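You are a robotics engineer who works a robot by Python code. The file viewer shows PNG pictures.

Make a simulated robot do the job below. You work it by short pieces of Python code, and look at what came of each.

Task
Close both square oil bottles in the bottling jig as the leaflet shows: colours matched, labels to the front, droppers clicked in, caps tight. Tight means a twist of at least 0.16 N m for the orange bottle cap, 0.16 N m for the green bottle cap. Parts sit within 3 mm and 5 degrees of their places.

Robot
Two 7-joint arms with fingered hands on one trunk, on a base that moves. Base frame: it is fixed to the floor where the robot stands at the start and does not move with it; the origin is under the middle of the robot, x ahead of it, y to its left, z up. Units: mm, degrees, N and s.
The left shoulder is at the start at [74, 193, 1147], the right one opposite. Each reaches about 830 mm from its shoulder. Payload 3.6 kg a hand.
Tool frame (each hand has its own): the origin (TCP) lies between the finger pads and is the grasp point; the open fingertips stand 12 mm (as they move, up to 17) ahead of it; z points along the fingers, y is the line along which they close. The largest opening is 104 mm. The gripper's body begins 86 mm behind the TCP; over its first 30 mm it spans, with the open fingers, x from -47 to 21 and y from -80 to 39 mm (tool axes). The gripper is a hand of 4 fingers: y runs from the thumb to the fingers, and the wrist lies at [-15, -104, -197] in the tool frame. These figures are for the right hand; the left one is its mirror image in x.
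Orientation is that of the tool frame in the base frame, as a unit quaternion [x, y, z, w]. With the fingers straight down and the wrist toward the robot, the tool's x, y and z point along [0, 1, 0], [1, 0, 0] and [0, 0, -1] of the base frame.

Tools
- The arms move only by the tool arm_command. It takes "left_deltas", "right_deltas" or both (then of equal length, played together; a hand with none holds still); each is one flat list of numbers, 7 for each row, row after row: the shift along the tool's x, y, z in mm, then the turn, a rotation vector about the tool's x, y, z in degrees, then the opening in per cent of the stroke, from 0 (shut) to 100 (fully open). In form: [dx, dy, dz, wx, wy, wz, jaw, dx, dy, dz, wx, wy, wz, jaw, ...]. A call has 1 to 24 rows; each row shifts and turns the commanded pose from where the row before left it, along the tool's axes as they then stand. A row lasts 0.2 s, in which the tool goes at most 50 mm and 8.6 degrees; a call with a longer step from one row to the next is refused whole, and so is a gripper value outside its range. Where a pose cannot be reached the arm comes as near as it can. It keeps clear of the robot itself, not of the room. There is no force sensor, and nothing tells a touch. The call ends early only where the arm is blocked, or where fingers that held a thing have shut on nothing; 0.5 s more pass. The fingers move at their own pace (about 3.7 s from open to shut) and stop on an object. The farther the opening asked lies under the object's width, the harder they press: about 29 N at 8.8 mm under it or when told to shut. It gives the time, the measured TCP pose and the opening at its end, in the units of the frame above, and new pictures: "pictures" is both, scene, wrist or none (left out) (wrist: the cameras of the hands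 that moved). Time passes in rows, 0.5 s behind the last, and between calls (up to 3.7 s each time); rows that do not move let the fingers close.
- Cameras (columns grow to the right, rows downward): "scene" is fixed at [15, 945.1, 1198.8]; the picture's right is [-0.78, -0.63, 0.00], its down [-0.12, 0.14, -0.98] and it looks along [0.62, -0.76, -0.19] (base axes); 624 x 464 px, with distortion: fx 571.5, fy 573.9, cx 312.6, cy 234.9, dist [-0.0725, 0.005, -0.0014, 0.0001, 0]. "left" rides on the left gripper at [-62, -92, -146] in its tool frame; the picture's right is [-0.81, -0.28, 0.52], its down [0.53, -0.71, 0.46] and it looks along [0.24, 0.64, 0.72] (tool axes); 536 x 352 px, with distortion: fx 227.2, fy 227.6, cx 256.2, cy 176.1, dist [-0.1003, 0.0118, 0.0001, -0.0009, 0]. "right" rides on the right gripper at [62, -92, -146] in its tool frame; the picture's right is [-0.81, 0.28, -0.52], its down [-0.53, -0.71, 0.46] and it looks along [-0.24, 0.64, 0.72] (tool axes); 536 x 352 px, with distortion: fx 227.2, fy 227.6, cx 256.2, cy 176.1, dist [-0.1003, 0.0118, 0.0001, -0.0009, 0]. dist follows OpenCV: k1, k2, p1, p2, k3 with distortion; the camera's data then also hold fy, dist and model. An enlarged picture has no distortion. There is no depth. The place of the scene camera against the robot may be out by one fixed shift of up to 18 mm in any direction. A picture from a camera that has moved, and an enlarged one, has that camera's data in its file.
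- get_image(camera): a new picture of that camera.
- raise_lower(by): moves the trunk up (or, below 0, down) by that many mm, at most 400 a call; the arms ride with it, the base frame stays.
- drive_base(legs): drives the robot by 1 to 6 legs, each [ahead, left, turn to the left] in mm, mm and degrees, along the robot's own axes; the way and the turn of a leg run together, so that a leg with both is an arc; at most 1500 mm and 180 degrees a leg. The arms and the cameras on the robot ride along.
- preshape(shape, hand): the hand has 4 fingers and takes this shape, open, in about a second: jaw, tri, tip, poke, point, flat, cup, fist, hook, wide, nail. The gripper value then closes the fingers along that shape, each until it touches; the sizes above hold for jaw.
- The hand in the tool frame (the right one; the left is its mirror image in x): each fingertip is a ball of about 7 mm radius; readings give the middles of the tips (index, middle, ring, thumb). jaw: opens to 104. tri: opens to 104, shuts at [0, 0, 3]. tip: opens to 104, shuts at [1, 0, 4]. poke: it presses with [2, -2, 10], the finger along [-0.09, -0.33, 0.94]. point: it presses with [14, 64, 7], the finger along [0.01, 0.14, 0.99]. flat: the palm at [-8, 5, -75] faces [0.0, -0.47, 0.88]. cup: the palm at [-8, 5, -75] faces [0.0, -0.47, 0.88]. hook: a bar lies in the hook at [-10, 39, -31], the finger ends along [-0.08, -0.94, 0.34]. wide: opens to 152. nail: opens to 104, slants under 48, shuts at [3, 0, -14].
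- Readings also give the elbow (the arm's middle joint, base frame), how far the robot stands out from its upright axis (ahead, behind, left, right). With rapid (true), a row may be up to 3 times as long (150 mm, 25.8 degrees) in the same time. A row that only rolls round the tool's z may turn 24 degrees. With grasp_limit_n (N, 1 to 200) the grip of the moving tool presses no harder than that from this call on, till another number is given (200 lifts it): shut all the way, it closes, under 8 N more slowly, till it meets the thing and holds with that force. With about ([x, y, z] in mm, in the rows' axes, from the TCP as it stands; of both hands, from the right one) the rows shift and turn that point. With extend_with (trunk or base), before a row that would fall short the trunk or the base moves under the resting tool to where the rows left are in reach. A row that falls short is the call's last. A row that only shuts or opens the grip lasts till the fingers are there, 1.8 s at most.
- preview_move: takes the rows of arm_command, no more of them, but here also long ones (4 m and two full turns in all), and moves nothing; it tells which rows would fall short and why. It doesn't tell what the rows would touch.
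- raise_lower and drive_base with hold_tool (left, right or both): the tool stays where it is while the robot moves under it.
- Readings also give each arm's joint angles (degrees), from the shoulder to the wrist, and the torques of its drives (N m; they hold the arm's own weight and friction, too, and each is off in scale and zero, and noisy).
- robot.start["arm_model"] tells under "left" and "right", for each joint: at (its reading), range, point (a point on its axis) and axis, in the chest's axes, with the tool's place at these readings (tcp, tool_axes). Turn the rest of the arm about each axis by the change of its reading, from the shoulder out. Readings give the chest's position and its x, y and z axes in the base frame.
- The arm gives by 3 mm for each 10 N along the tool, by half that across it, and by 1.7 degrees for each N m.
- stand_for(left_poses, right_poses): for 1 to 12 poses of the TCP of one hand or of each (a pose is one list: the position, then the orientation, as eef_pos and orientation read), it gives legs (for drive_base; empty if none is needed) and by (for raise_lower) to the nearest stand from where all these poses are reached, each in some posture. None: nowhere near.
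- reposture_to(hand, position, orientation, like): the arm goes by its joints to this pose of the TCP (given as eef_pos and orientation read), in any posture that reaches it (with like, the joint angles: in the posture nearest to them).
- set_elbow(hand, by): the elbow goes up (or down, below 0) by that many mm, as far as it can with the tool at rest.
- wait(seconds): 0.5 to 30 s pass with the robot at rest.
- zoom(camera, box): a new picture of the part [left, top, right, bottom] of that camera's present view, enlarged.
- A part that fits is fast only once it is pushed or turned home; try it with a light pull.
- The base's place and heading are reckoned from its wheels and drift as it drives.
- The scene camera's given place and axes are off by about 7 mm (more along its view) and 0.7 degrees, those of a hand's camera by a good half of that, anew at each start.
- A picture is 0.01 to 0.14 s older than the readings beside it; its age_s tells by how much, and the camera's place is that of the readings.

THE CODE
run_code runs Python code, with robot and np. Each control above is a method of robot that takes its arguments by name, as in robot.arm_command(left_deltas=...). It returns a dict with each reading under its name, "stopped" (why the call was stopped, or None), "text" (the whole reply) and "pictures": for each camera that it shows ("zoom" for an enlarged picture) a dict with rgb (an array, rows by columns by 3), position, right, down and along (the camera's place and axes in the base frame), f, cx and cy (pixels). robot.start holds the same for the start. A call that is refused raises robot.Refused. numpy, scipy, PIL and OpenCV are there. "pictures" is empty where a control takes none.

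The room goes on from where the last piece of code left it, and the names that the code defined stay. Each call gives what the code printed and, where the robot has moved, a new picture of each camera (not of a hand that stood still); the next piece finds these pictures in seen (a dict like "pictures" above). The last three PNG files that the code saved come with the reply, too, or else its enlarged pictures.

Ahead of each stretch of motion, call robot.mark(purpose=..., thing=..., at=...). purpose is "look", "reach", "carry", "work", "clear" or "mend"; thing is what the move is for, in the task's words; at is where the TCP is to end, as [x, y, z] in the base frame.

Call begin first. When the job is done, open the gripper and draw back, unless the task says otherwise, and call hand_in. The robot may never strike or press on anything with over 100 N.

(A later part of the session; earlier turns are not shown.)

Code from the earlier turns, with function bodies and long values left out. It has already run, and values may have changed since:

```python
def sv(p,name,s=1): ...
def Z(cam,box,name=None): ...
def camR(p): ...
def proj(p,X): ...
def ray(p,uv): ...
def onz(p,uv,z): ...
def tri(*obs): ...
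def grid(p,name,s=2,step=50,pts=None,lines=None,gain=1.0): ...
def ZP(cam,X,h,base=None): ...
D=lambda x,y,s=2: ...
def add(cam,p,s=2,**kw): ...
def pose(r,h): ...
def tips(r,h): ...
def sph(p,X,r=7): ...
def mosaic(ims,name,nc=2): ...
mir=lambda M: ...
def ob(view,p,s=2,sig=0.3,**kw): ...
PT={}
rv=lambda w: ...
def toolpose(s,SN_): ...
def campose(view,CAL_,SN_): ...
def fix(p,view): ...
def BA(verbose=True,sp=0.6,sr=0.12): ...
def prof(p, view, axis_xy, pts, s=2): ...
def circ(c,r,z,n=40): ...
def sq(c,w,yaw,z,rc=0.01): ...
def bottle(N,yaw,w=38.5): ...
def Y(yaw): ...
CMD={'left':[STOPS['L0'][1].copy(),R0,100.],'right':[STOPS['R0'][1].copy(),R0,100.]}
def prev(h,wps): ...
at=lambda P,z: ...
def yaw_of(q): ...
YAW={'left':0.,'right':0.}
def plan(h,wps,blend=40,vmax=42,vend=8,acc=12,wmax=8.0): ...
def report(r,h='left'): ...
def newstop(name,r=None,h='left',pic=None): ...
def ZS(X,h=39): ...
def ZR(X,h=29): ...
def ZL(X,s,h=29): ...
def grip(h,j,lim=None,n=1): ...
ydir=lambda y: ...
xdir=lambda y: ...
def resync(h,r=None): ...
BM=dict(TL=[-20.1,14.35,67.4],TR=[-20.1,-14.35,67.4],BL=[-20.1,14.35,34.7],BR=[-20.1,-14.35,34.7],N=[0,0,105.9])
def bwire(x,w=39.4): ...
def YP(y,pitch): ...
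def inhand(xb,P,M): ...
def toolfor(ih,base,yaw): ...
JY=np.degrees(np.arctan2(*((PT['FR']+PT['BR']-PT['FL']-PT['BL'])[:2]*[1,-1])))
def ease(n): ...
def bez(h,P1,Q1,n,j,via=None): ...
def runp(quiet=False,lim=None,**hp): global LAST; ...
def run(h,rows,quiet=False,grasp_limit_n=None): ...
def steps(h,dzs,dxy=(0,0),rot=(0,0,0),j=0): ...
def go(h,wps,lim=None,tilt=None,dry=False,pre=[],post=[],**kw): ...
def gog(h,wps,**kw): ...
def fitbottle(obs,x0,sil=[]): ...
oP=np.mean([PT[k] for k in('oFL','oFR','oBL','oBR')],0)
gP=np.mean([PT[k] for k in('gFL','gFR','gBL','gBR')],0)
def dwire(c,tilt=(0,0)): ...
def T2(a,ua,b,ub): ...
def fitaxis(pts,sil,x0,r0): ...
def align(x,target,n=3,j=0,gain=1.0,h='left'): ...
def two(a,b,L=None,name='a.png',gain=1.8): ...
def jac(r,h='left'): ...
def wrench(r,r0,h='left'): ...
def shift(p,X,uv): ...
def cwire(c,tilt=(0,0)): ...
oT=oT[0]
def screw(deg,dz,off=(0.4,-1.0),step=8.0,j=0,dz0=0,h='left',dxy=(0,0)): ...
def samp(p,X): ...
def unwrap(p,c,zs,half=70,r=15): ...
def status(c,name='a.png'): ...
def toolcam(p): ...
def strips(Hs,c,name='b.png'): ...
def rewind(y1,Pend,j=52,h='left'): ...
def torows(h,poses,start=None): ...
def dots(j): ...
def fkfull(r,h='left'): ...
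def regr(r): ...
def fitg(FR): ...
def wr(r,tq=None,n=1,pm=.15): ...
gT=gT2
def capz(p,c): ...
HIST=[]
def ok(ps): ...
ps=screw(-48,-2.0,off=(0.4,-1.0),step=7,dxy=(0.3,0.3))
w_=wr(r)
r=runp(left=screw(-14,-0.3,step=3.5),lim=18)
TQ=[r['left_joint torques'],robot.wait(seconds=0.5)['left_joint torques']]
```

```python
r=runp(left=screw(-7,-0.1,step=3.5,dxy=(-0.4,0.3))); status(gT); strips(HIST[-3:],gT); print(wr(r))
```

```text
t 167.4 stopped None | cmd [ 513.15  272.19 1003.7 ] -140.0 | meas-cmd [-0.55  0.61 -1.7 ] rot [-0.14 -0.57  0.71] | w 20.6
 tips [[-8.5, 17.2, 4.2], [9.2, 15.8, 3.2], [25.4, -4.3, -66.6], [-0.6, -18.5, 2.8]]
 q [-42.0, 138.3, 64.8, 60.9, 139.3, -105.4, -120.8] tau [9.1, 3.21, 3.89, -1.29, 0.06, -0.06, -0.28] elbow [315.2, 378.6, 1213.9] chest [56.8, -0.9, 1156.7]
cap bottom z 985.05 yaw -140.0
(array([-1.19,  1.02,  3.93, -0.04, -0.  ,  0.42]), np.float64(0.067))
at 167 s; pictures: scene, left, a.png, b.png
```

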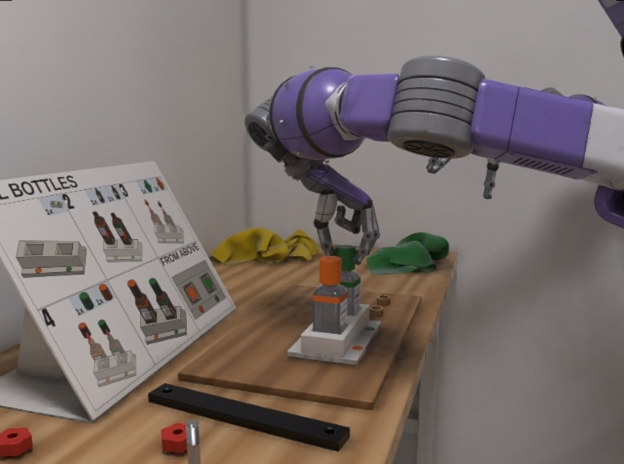

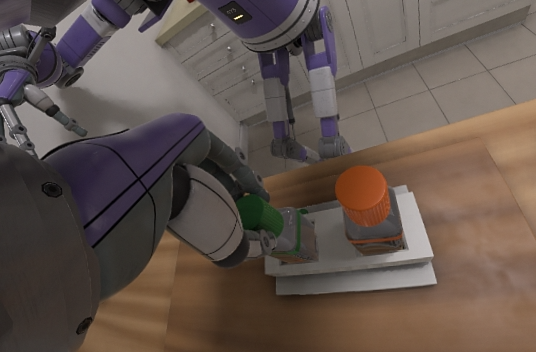

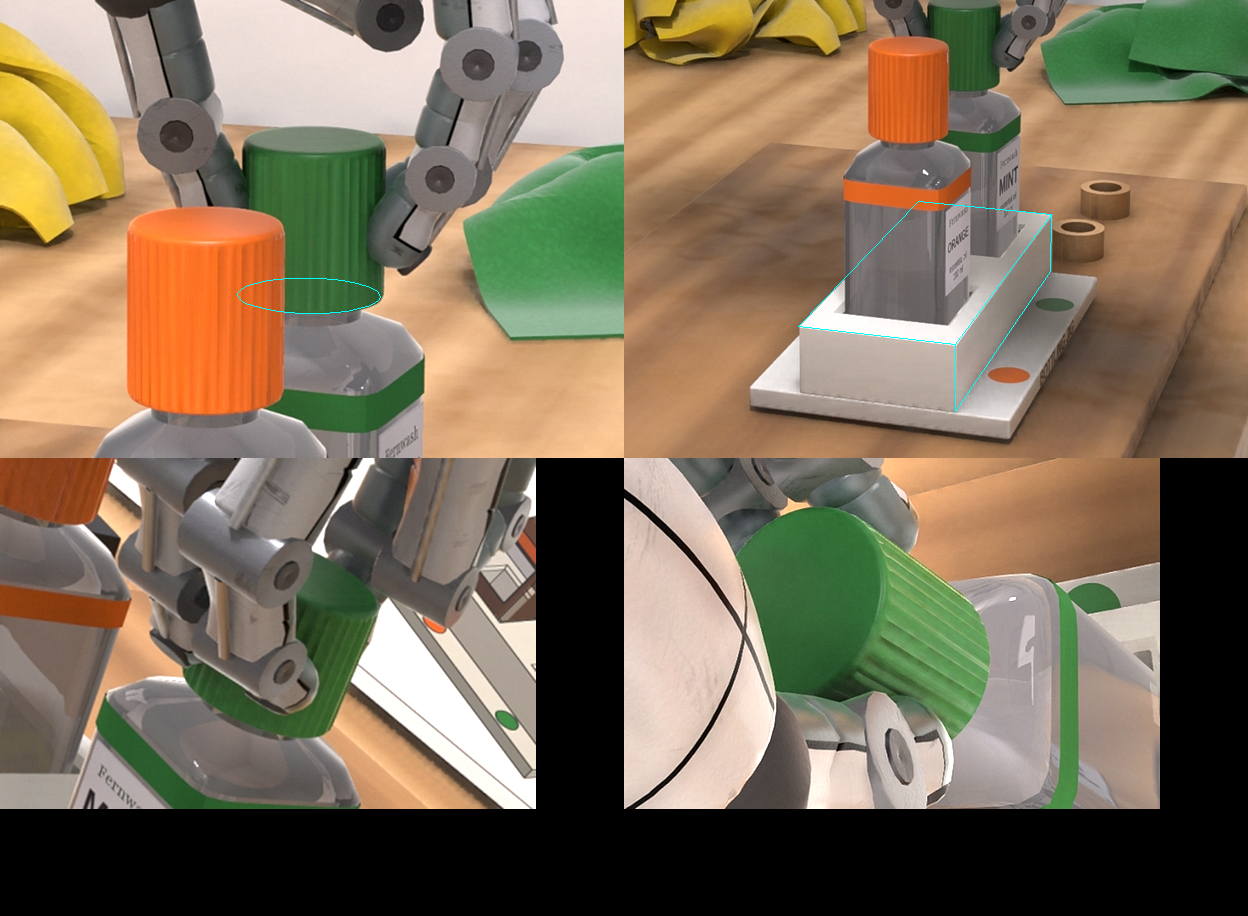

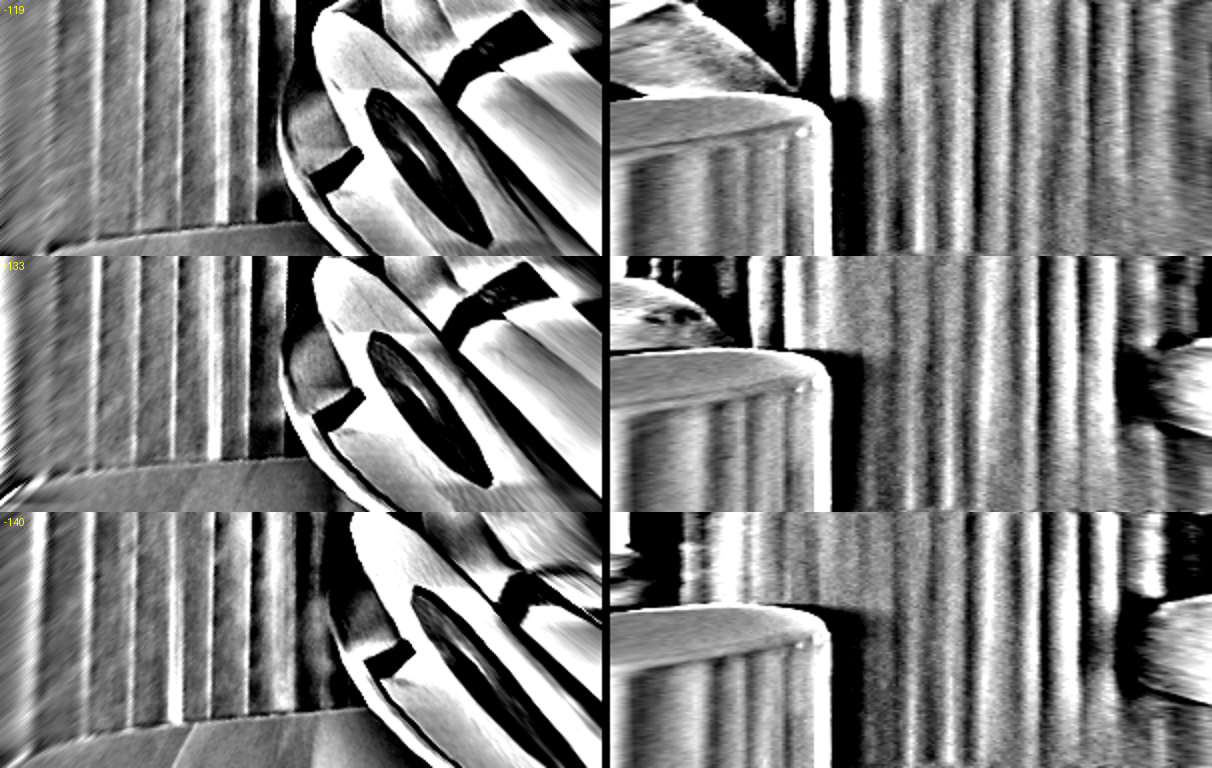

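```python
X=at((oP+gP)/2,940)
a=ZS(X,40); b=ZR(X,34); two(a,b,gain=1.9)
```

```text
at 167 s; pictures: a.png
```

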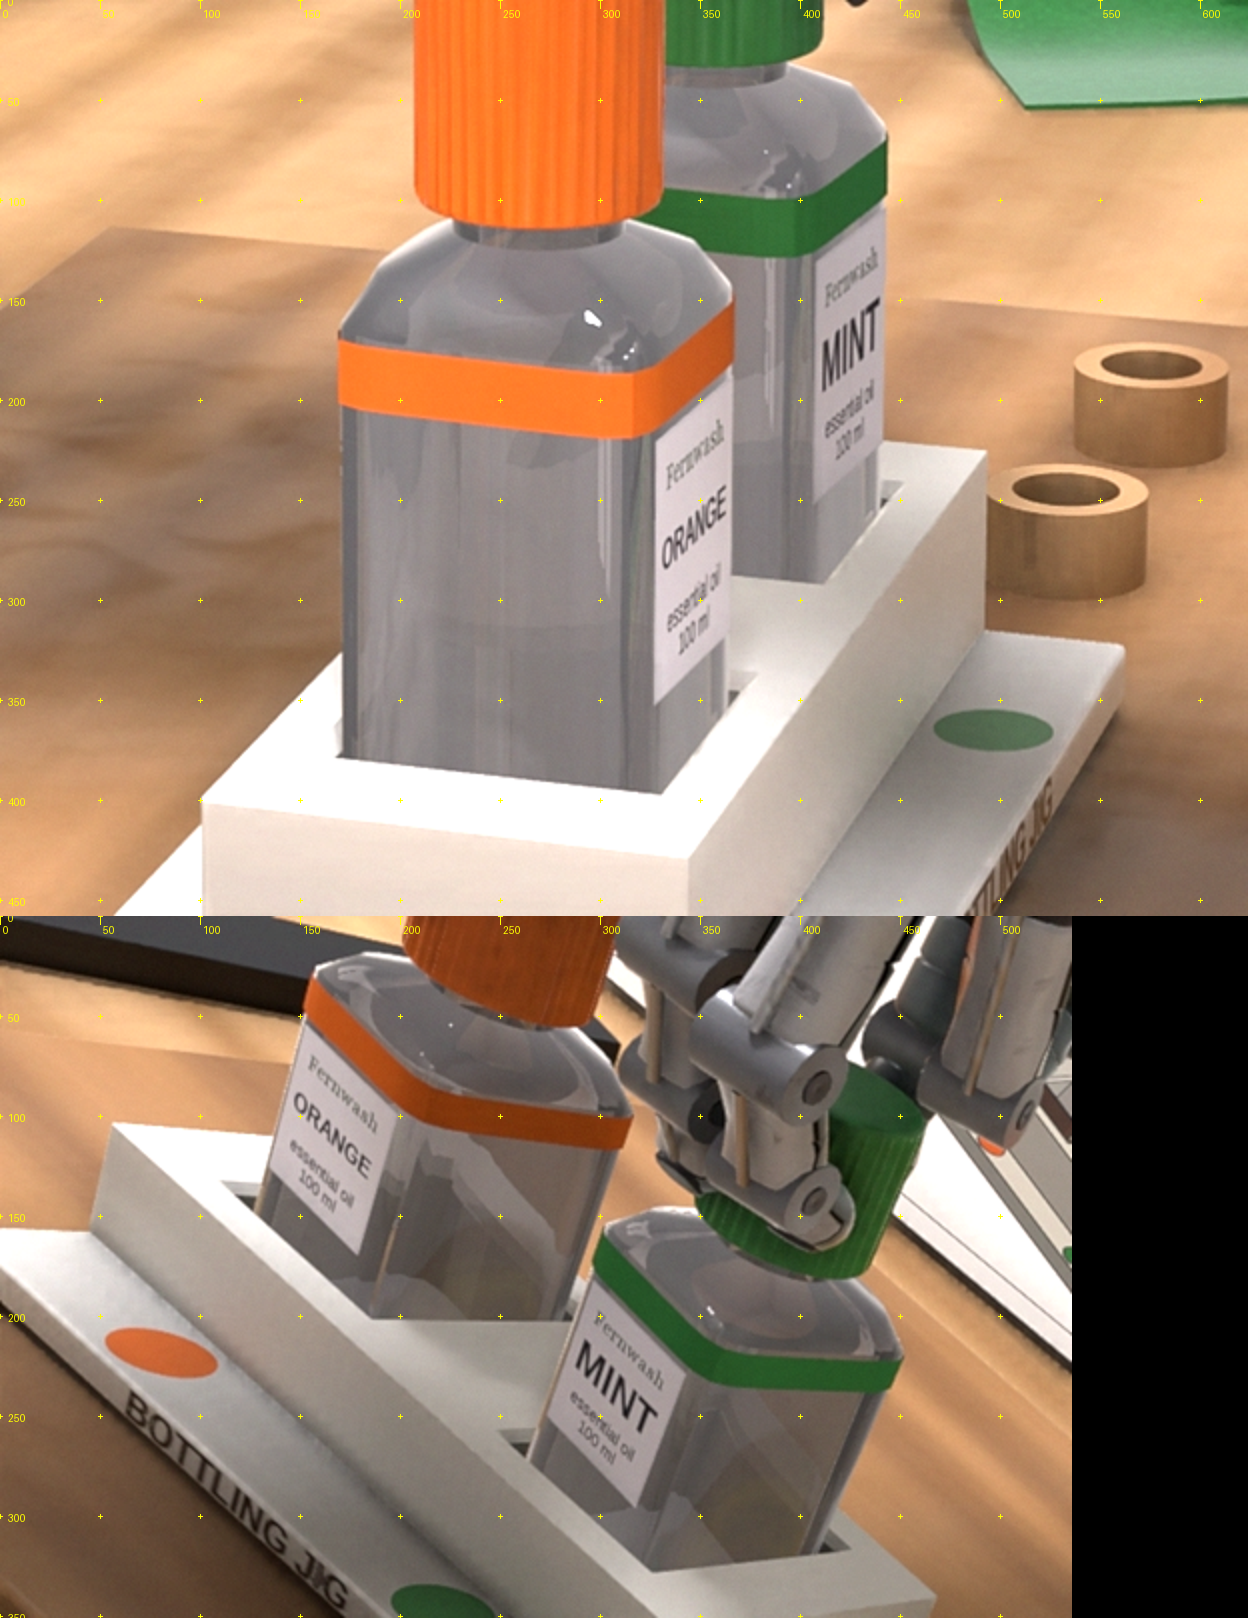

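```python
b2=shift(b,PT['od'],(161,1353-916))
yy=lambda d:{k:(v[0],v[1]-916) for k,v in d.items()}
for nm,Pc,da,db in (('orange',oP,dict(TL=(657,432),BL=(654,705),TR=(732,372),BR=(727,636)),dict(TL=(306,1031),TR=(396,1125),BL=(270,1167),BR=(359,1255))),
                    ('green',gP,dict(TL=(817,257),BL=(812,505),TR=(884,206),BR=(880,450)),dict(TL=(593,1287),TR=(686,1377),BL=(547,1418),BR=(636,1508)))):
    x=fitbottle([(a,da),(b2,yy(db))],np.r_[at(Pc,893),0,0,JY]); print(nm,'off',x[:3]-at(Pc,893.2),'yaw diff',x[5]-JY)
    Q={k:T2(a,da[k],b2,yy(db)[k])[0] for k in da}; d=Q['TR']+Q['BR']-Q['TL']-Q['BL']; print('  label yaw',np.degrees(np.arctan2(d[0],-d[1])))
print(proj(a,[PT['FL'],PT['FR'],PT['BL'],PT['gd']])*2+.5)
```

```text
shift [-1.04  0.13]
bottle base [484.95 349.2  892.88] tilt [ 1.87 -0.02] yaw 17.842367827309143 w 39.6 res [0.71 0.4  0.69 0.29 0.63 0.73 0.14 0.76 0.  ]
orange off [ 0.26  1.27 -0.32] yaw diff -3.2440724502495293
  label yaw 17.78325528864534
bottle base [513.63 273.86 892.67] tilt [0.82 0.01] yaw 16.719537695226624 w 39.6 res [0.57 0.23 0.35 0.86 0.57 0.45 0.26 0.47 0.  ]
green off [ 0.18  0.46 -0.53] yaw diff -4.366902582332049
  label yaw 16.74889130289262
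[[687.82 853.76]
 [985.26 449.45]
 [198.52 797.84]
 [992.88 729.06]]
at 167 s; pictures: none, as the robot has not moved
```

```python
P0=CMD['left'][0].copy(); E=np.array([440.,300,1120])
robot.mark(purpose='clear',thing='green bottle cap',at=E.tolist())
r=runp(left=steps('left',[0],j=52)); print(wr(r)); status(gT,'b.png')
a=ZS(X,40); b=ZR(X,34); two(a,b,gain=1.9)
```

```text
t 169.0 stopped None | cmd [ 513.15  272.19 1003.7 ] -140.0 | meas-cmd [ 0.15  0.41 -3.8 ] rot [-0.09 -0.46  0.2 ] | w 53.9
 tips [[-9.0, 34.5, 4.0], [8.5, 33.9, 4.0], [25.5, -7.4, -55.4], [0.1, -34.9, 2.6]]
 q [-42.3, 138.4, 64.7, 61.0, 139.0, -105.3, -121.3] tau [11.43, 2.44, 4.11, -1.91, 0.44, -0.38, 0.12] elbow [318.6, 381.0, 1214.0] chest [57.1, -0.9, 1156.7]
(array([ 0.17,  0.18, -0.37,  0.04,  0.02, -0.03]), np.float64(0.067))
cap bottom z 985.0 yaw -140.0
at 169 s; pictures: scene, left, b.png, a.png
```

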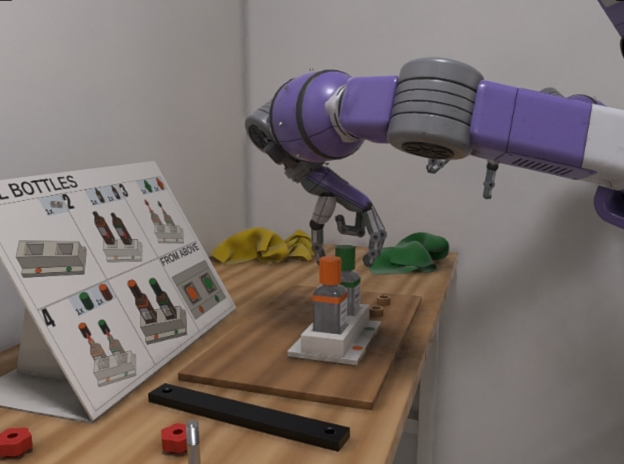

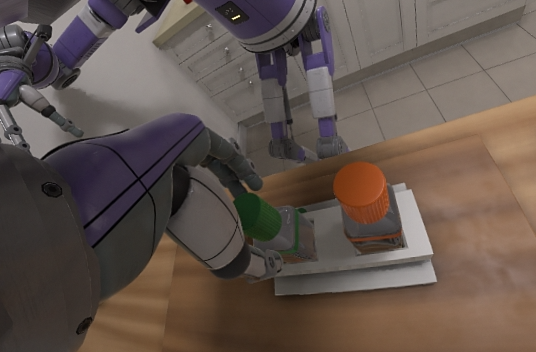

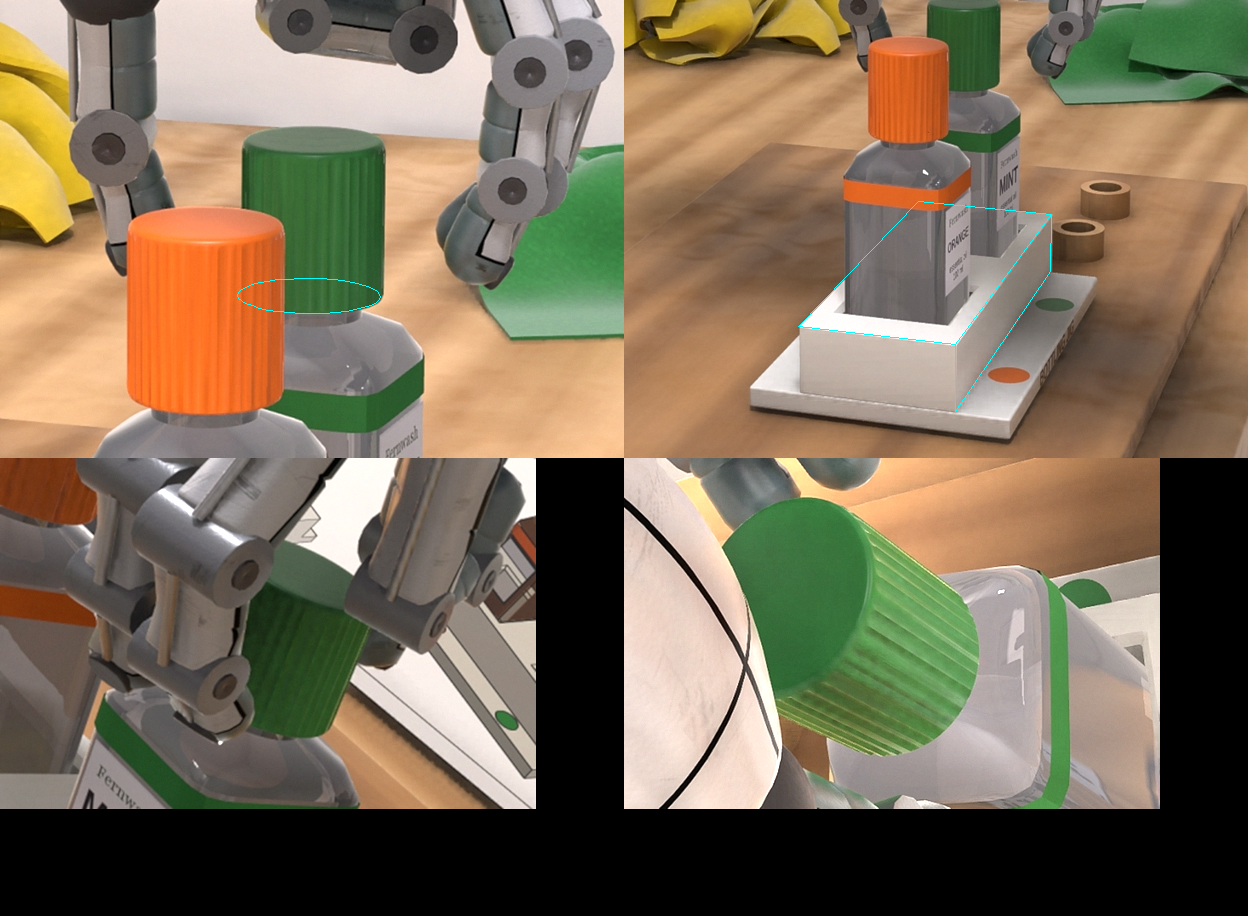

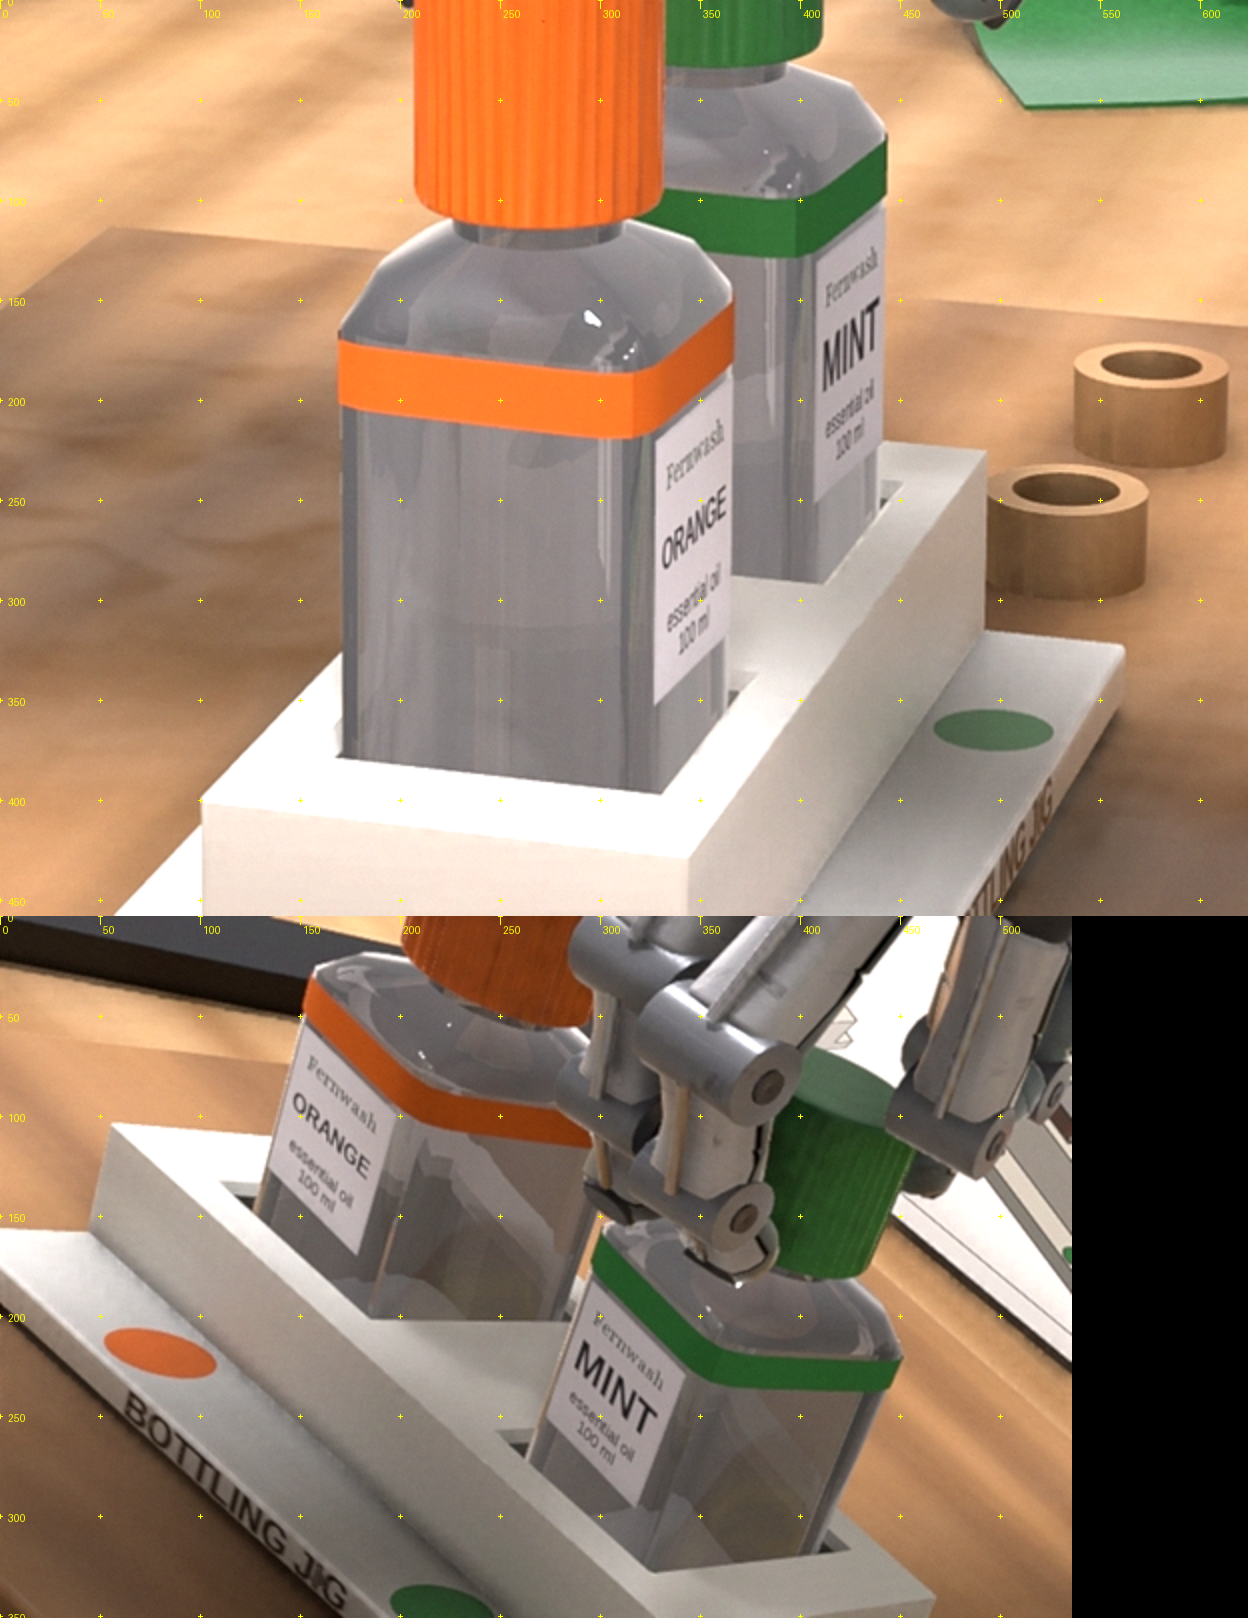

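```python
print(CMD['left'][0], CMD['left'][2], YAW, gT, gP, oT, oP)
print(LAST['text'][:1500] if isinstance(LAST,dict) and 'text' in LAST else type(LAST))
a=ZS(X,40); b=ZR(X,34); two(a,b,name='chk.png')
```

```text
[ 513.15  272.19 1003.7 ] 52 {'left': np.float64(-140.0), 'right': np.float64(39.99999999999999)} [ 513.33  274.17 1015.25] [513.45 273.4  918.94] [ 483.77  348.55 1015.17] [484.7  347.93 918.97]
t: 169.0
left_eef_pos: [513.3, 272.6, 999.9]
left_orientation: [0.907, -0.421, 0.004, -0.001]
left_gripper_width: 53.9
left_shape: tri
left_fingertips: [[-9.0, 34.5, 4.0], [8.5, 33.9, 4.0], [25.5, -7.4, -55.4], [0.1, -34.9, 2.6]]
left_joint angles: [-42.3, 138.4, 64.7, 61.0, 139.0, -105.3, -121.3]
left_joint torques: [11.43, 2.44, 4.11, -1.91, 0.44, -0.38, 0.12]
left_elbow: [318.6, 381.0, 1214.0]
right_eef_pos: [488.9, -69.5, 1090.3]
right_orientation: [0.413, 0.884, 0.198, 0.092]
right_gripper_width: 103.8
right_shape: jaw
right_fingertips: [[5.9, 58.5, 1.9], [-11.1, 58.9, 3.3], [-28.4, 59.8, 0.0], [0.1, -59.1, 2.2]]
right_joint angles: [115.4, 60.6, -67.8, 131.8, -115.1, 53.2, -139.9]
right_joint torques: [9.99, 0.6, 6.45, -0.06, -0.38, -0.69, -0.07]
right_elbow: [249.7, -451.9, 1144.1]
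left joints allow a turn about the tool's z of: [30.0, -270.0]
trunk travel left (down, up): [-380.0, 156.0]
robot x, y, heading: [0.3, -1.5, -0.3]
stands out: [656.0, 264.0, 456.0, 519.0]
chest position: [57.1, -0.9, 1156.7]
chest axes: [[0.8686, 0.0, -0.4956], [0.0, 1.0, 0.0], [0.4956, 0.0, 0.8686]]
at 169 s; pictures: chk.png
```

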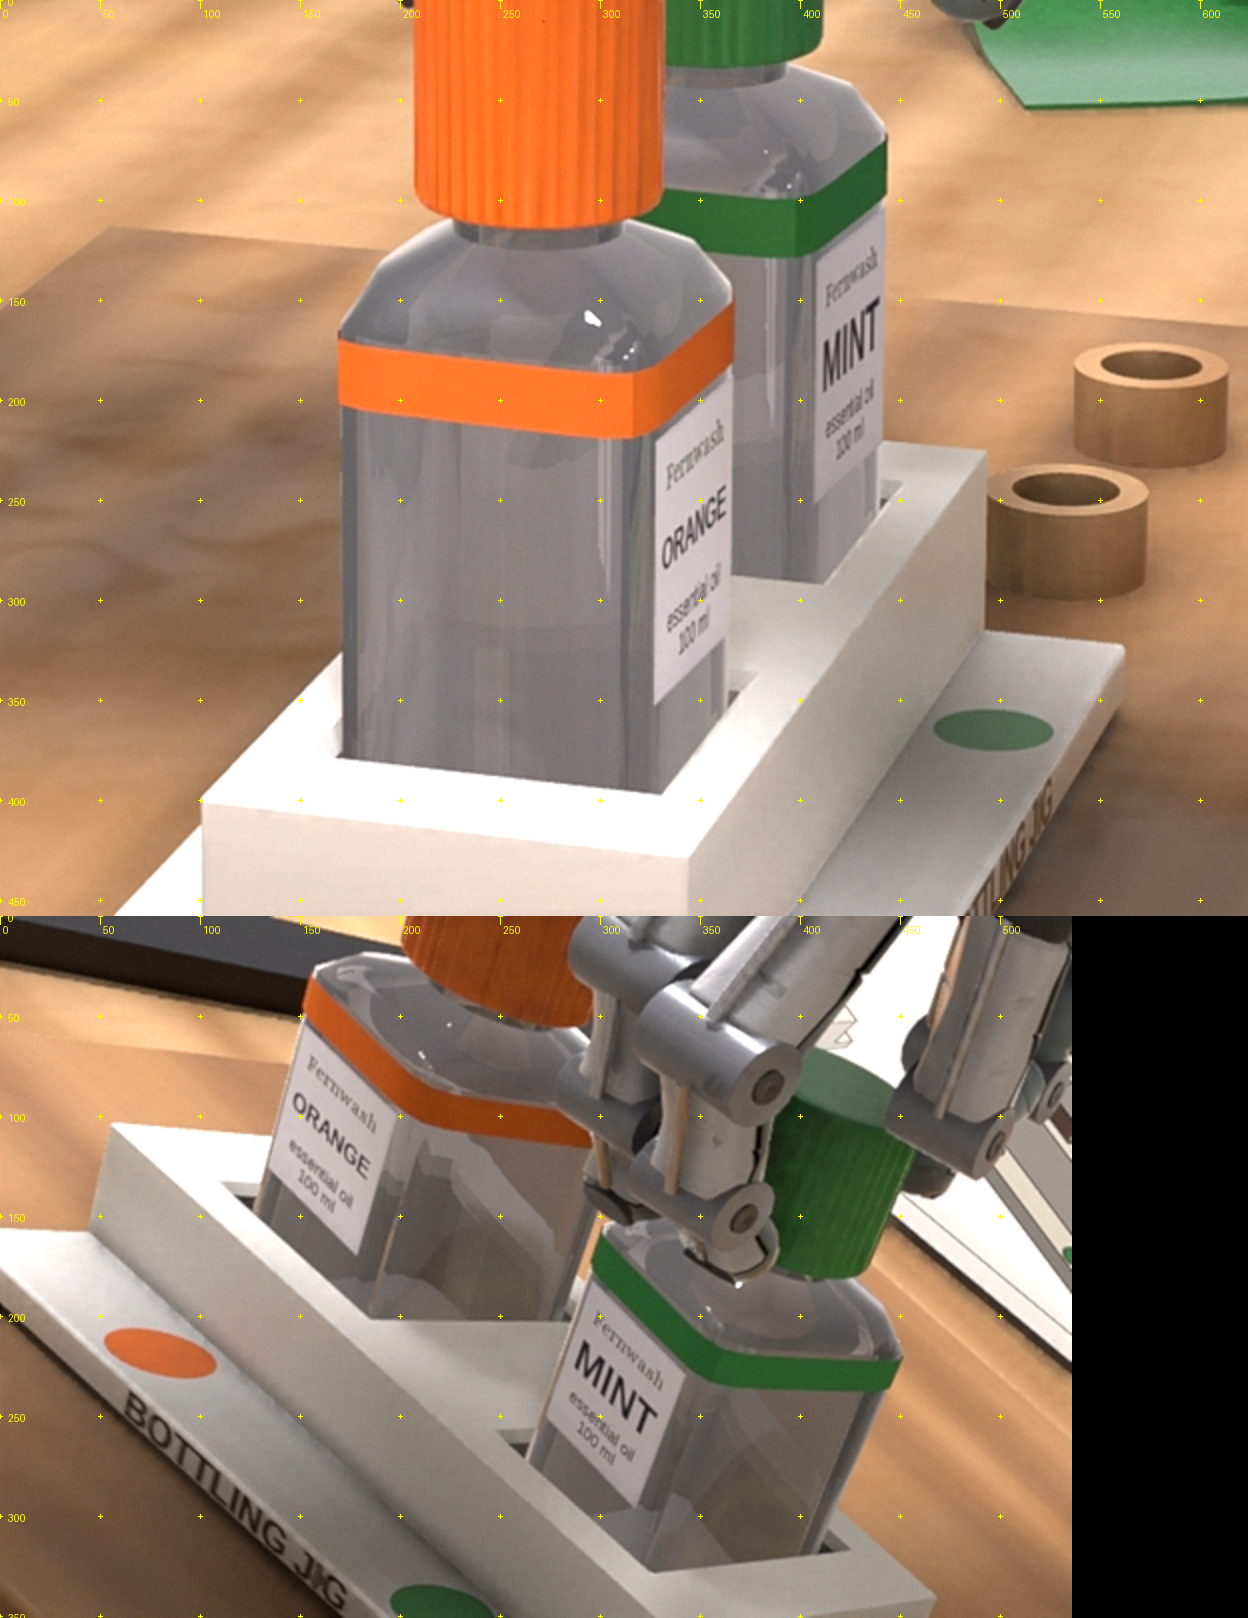

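```python
P0=CMD['left'][0].copy()
robot.mark(purpose='work',thing='green bottle',at=[float(v) for v in at(P0,P0[2]+3)])
ps=steps('left',[3,0,0,0,0,0],j=0)
r=runp(left=ps,lim=6)
print(r['left_gripper_width'],r['left_fingertips'],wr(r))
a=ZS(X,40); b=ZR(X,34); two(a,b,name='chk.png')
```

```text
t 170.7 stopped None | cmd [ 513.15  272.19 1006.7 ] -140.0 | meas-cmd [ 0.05  1.61 -4.1 ] rot [-0.09 -0.46  0.2 ] | w 21.9
 tips [[-8.6, 16.6, 3.5], [9.5, 17.2, 4.3], [25.5, -7.4, -55.4], [-0.3, -22.0, 2.3]]
 q [-42.0, 138.4, 64.8, 61.0, 139.1, -105.6, -121.1] tau [11.64, 1.98, 3.95, -1.93, 0.29, -0.18, 0.04] elbow [316.5, 379.5, 1214.1] chest [57.1, -0.9, 1156.7]
21.9 [[-8.6, 16.6, 3.5], [9.5, 17.2, 4.3], [25.5, -7.4, -55.4], [-0.3, -22.0, 2.3]] (array([-0.68, -0.59,  0.01,  0.11,  0.07, -0.02]), np.float64(0.067))
at 171 s; pictures: scene, left, chk.png
```

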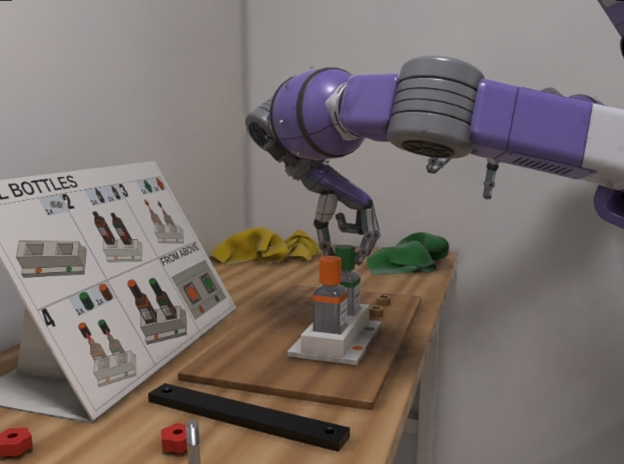

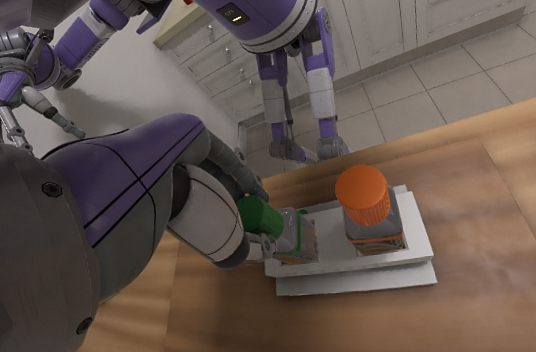

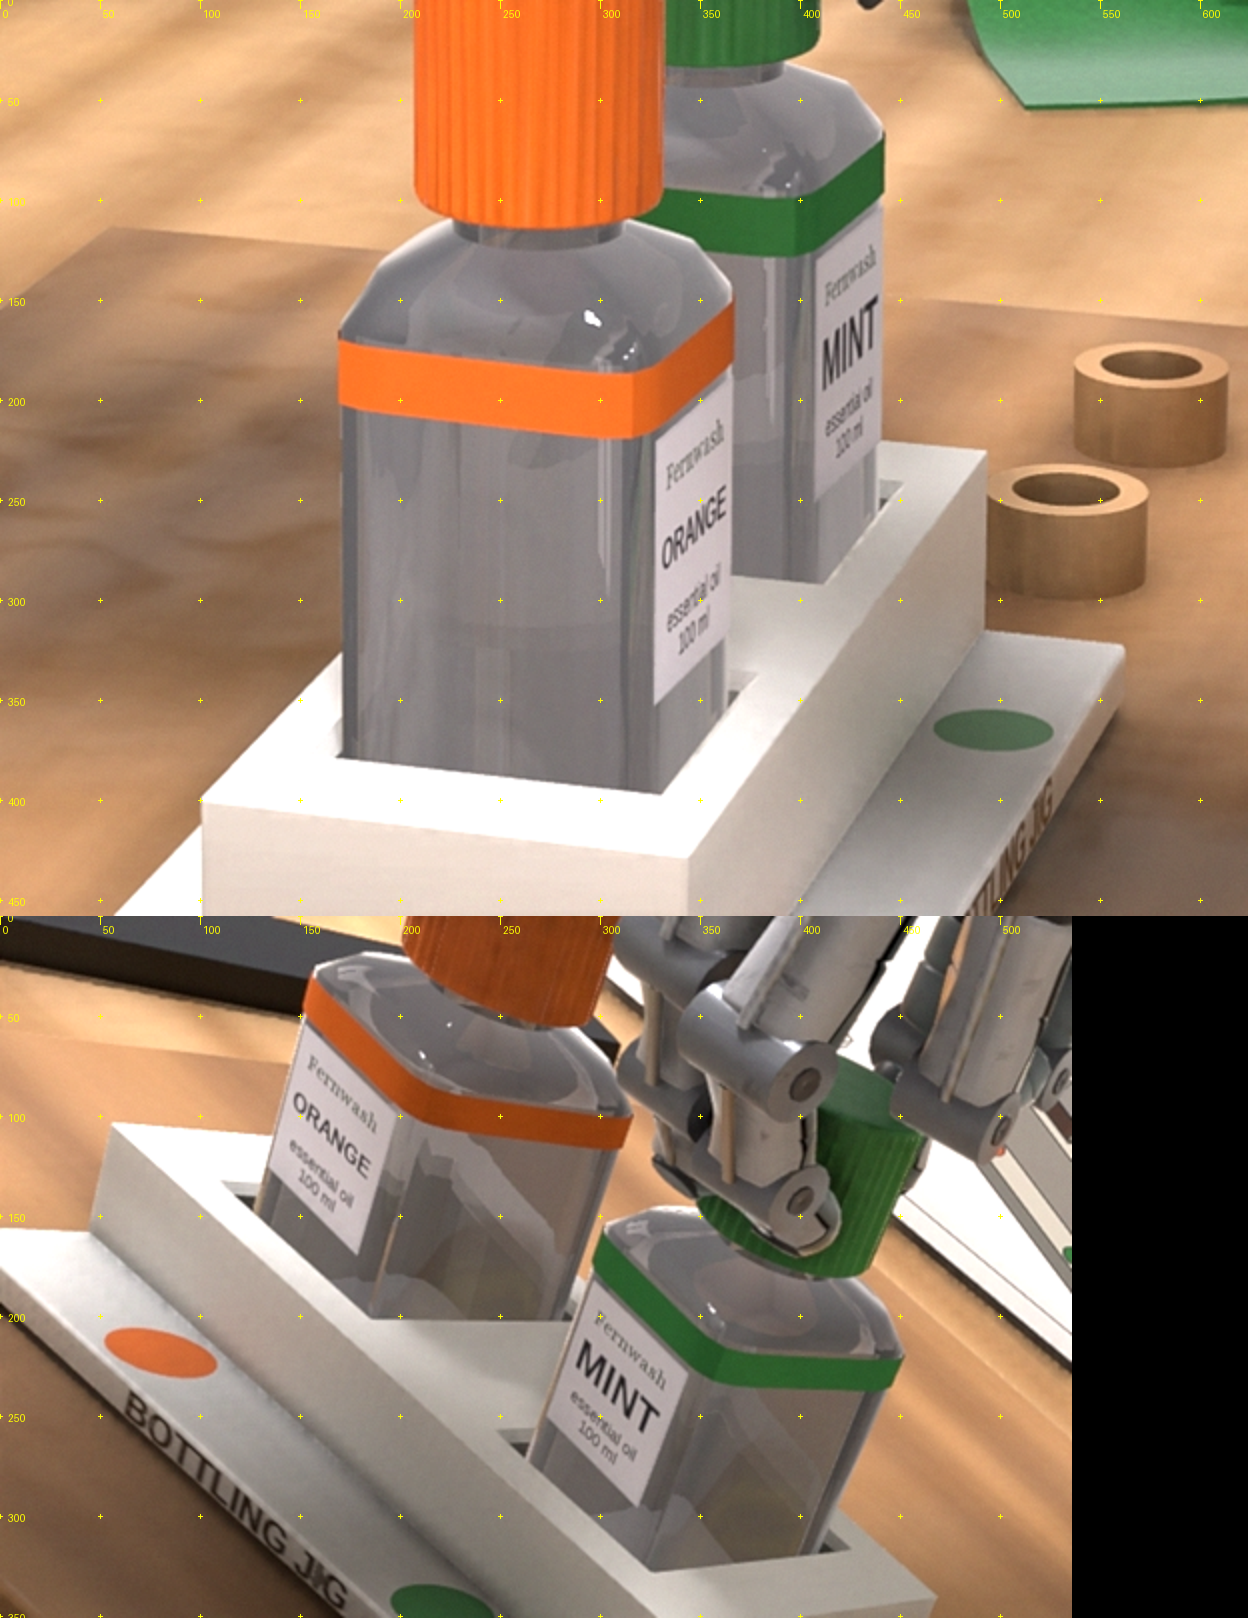

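```python
r=runp(left=screw(3.5,0,step=2),lim=6)
print(r['left_gripper_width'],wr(r))
a=ZS(X,40); b=ZR(X,34); two(a,b,name='chk.png')
```

```text
t 171.6 stopped None | cmd [ 513.17  272.13 1006.7 ] -136.5 | meas-cmd [ 0.53  1.57 -3.9 ] rot [ 0.03 -0.51  0.34] | w 21.9
 tips [[-8.6, 16.6, 3.5], [7.8, 17.7, 3.9], [24.7, -6.0, -64.2], [-0.3, -21.1, 2.8]]
 q [-41.7, 137.5, 64.6, 61.8, 139.9, -103.9, -118.0] tau [12.29, 2.43, 4.27, -2.07, 0.57, -0.49, 0.07] elbow [311.4, 383.0, 1211.9] chest [57.2, -0.9, 1156.7]
21.9 (array([ 0.26, -0.31, -1.88,  0.1 ,  0.03,  0.03]), np.float64(0.068))
at 172 s; pictures: scene, left, chk.png
```

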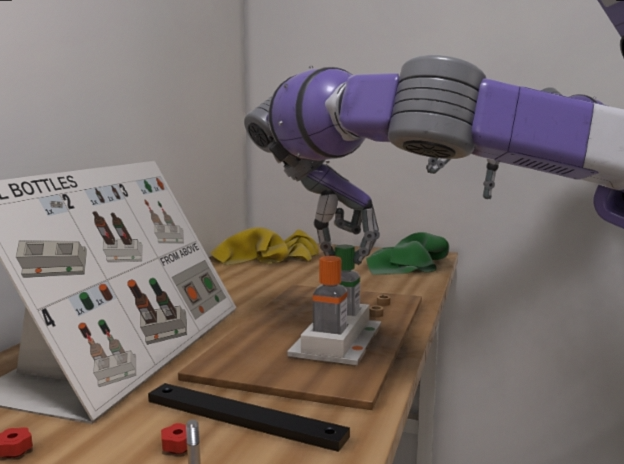

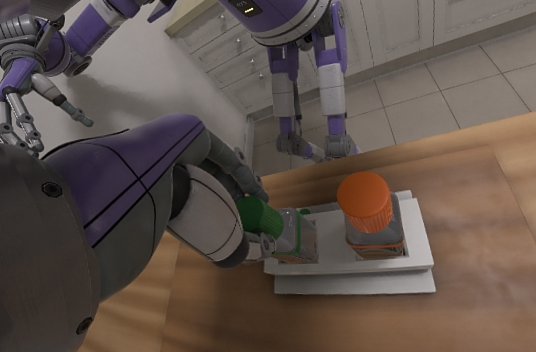

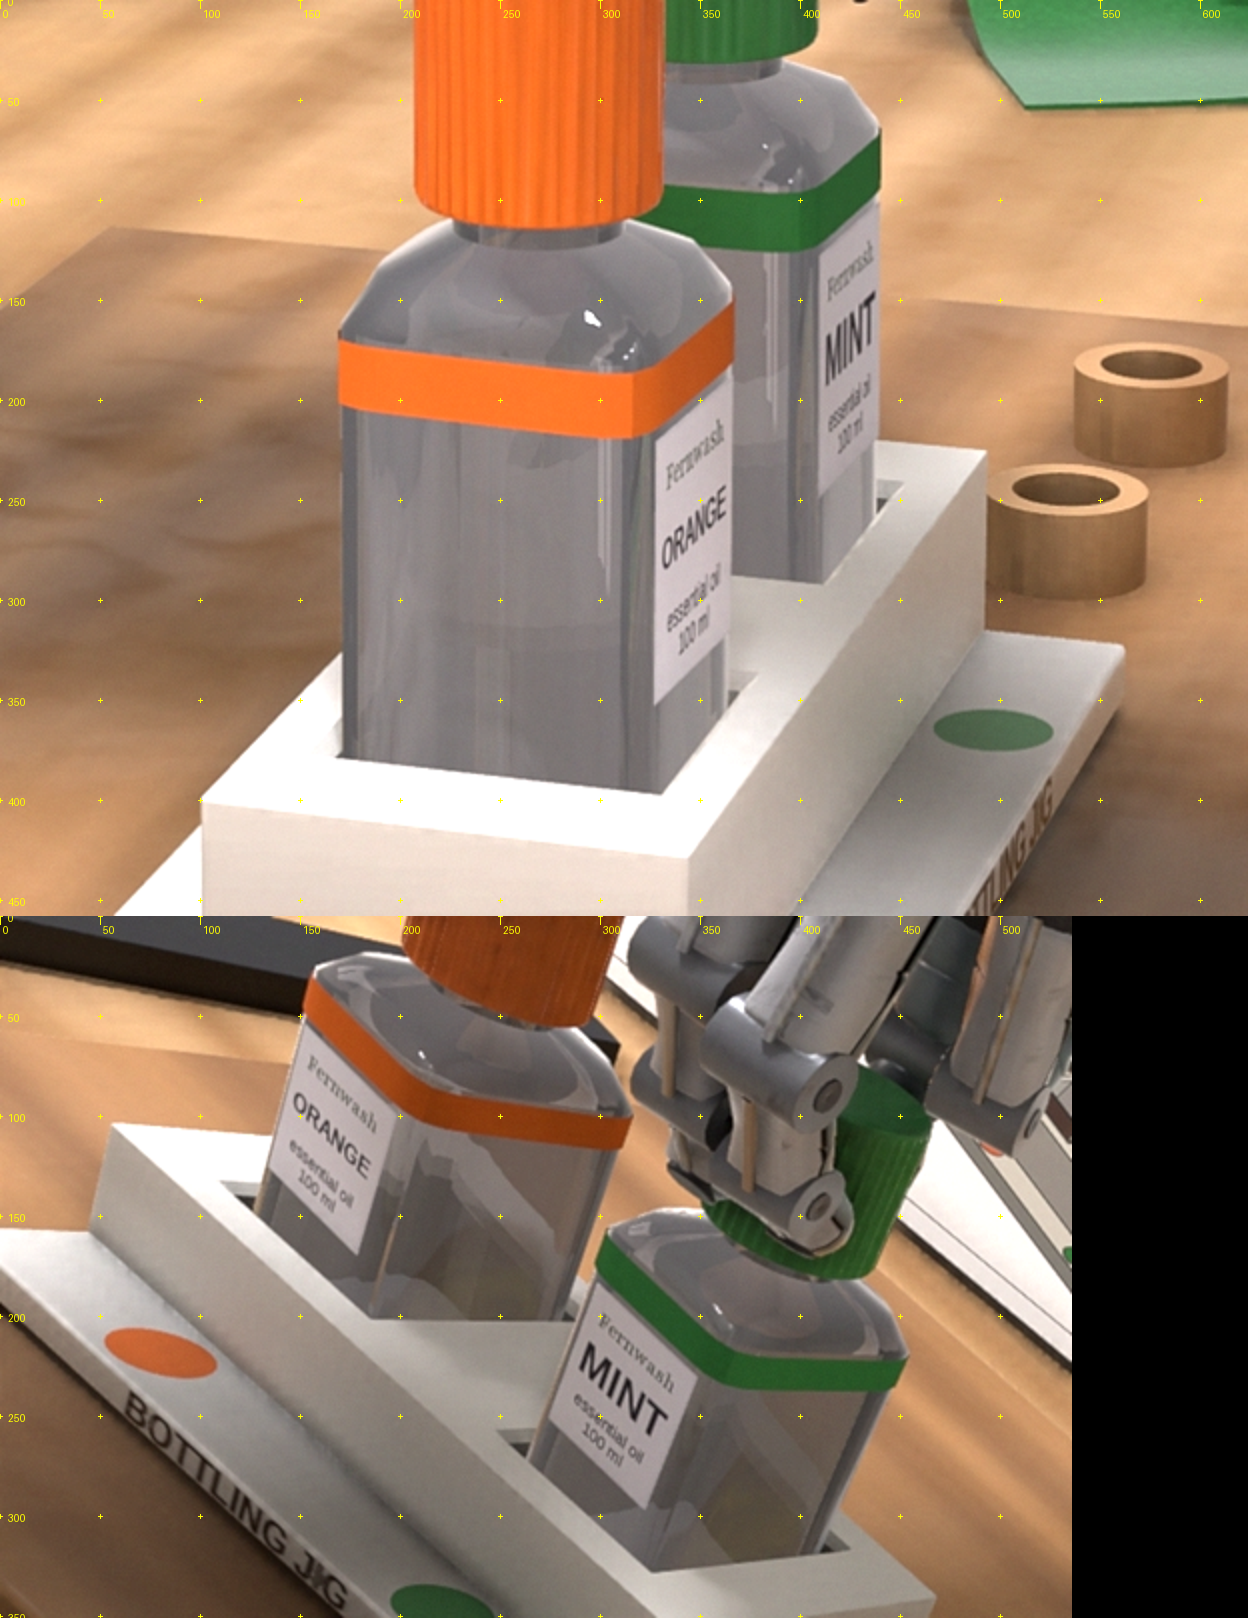

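```python
b2=shift(b,PT['od'],(161,1353-916))
def yy2(d): return {k:(u,v-916) for k,(u,v) in d.items()}
x=fitbottle([(a,dict(TL=(819,251),BL=(816,498),TR=(879,197),BR=(876,441))),(b2,yy2(dict(TL=(596,1286),TR=(698,1380),BL=(548,1418),BR=(645,1510))))],np.r_[gP,0,0,JY])
print('green',x[5]-JY,x[:3]-gP)
x=fitbottle([(a,dict(TL=(817,257),BL=(812,505),TR=(884,206),BR=(880,450))),(b2,yy2(dict(TL=(593,1287),TR=(686,1377),BL=(547,1418),BR=(636,1508))))],np.r_[gP,0,0,JY])
print('green before',x[5]-JY,x[:3]-gP)
x=fitbottle([(a,dict(TL=(657,438),BL=(654,706),TR=(731,372),BR=(728,634))),(b2,yy2(dict(TL=(306,1028),TR=(393,1115),BL=(269,1166),BR=(357,1256))))],np.r_[oP,0,0,JY])
print('orange',x[5]-JY,x[:3]-oP)
```

```text
shift [-1.04  0.13]
bottle base [513.61 273.77 893.17] tilt [0.8  0.53] yaw 19.2546790862422 w 39.6 res [0.42 0.29 0.57 0.66 0.38 0.21 0.14 0.25 0.  ]
green -1.831761191316474 [  0.15   0.37 -25.77]
bottle base [513.63 273.86 892.67] tilt [0.82 0.01] yaw 16.719542936961655 w 39.6 res [0.57 0.23 0.35 0.86 0.57 0.45 0.26 0.47 0.  ]
green before -4.366897340597017 [  0.18   0.46 -26.27]
bottle base [484.87 348.34 892.94] tilt [ 0.45 -0.19] yaw 17.375565083156665 w 39.6 res [0.35 0.3  0.46 0.45 0.4  0.49 0.12 0.14 0.  ]
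orange -3.710875194402007 [  0.18   0.41 -26.03]
at 172 s; pictures: none, as the robot has not moved
```

```python
w=robot.zoom(camera='left',box=[310,185,450,277])['pictures']['zoom']
grid(w,None,gain=1.8).save('w.png')
a1=ZS(at(oP,945),26); grid(a1,None,gain=1.5).save('a1.png')
print(BM, {k:np.round(v,1) for k,v in PT.items()})
```

```text
{'TL': [-20.1, 14.35, 67.4], 'TR': [-20.1, -14.35, 67.4], 'BL': [-20.1, 14.35, 34.7], 'BR': [-20.1, -14.35, 34.7], 'N': [0, 0, 105.9]} {'BL': array([498.5, 395.8, 918.8]), 'BR': array([555.4, 246.8, 919. ]), 'FL': array([442.7, 374.1, 918.8]), 'FR': array([500. , 225.5, 918.9]), 'L0i': array([ 370. ,  379.4, 1177. ]), 'L0m': array([ 370.8,  396.4, 1175.8]), 'L0r': array([ 371.7,  413.3, 1179.8]), 'L0t': array([ 252.4,  385.6, 1178.1]), 'LF': array([748.2, 289. , 882.5]), 'Lc': array([754.4, 298.3, 898.7]), 'Lg': array([745.1, 327.6, 905.3]), 'Lo': array([720.6, 383. , 905.4]), 'R0i': array([ 413.8,   10.9, 1140.8]), 'R0m': array([ 414.7,   -6.1, 1139.6]), 'R0r': array([ 415.3,  -23.2, 1143.3]), 'R0t': array([ 296.3,    4.8, 1141.5]), 'bFL': array([442.6, 374. , 893.3]), 'bFR': array([500. , 225.5, 893.1]), 'gBL': array([526.3, 302. , 918.9]), 'gBR': array([542. , 260.6, 919. ]), 'gC': array([397.8, 424.9, 916.5]), 'gD': array([517. ,  81.7, 909.1]), 'gFL': array([485. , 286.1, 918.9]), 'gFR': array([500.6, 244.9, 918.9]), 'gN': array([679.9, 130.3, 988.9]), 'gd': array([476.2, 258.9, 893.2]), 'lBL': array([474.7, 454.2, 917.7]), 'lBR': array([469.5, 426.1, 917.7]), 'lTL': array([474.7, 454.2, 950.5]), 'lTR': array([469.5, 425.9, 950.4]), 'oBL': array([497.6, 376.4, 918.9]), 'oBR': array([513.4, 335.1, 919. ]), 'oC': array([579.5, 489.6, 916.7]), 'oD': array([651.4, 255.6, 909.2]), 'oFL': array([456.1, 360.7, 918.9]), 'oFR': array([471.6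, 319.5, 919.1]), 'oN': array([492.1, 436.7, 989. ]), 'od': array([447.4, 333.6, 893.2]), 'r1': array([519.5, 173.8, 896. ]), 'r2': array([542.9, 113.2, 896. ])}
at 172 s; pictures: w.png, a1.png
```

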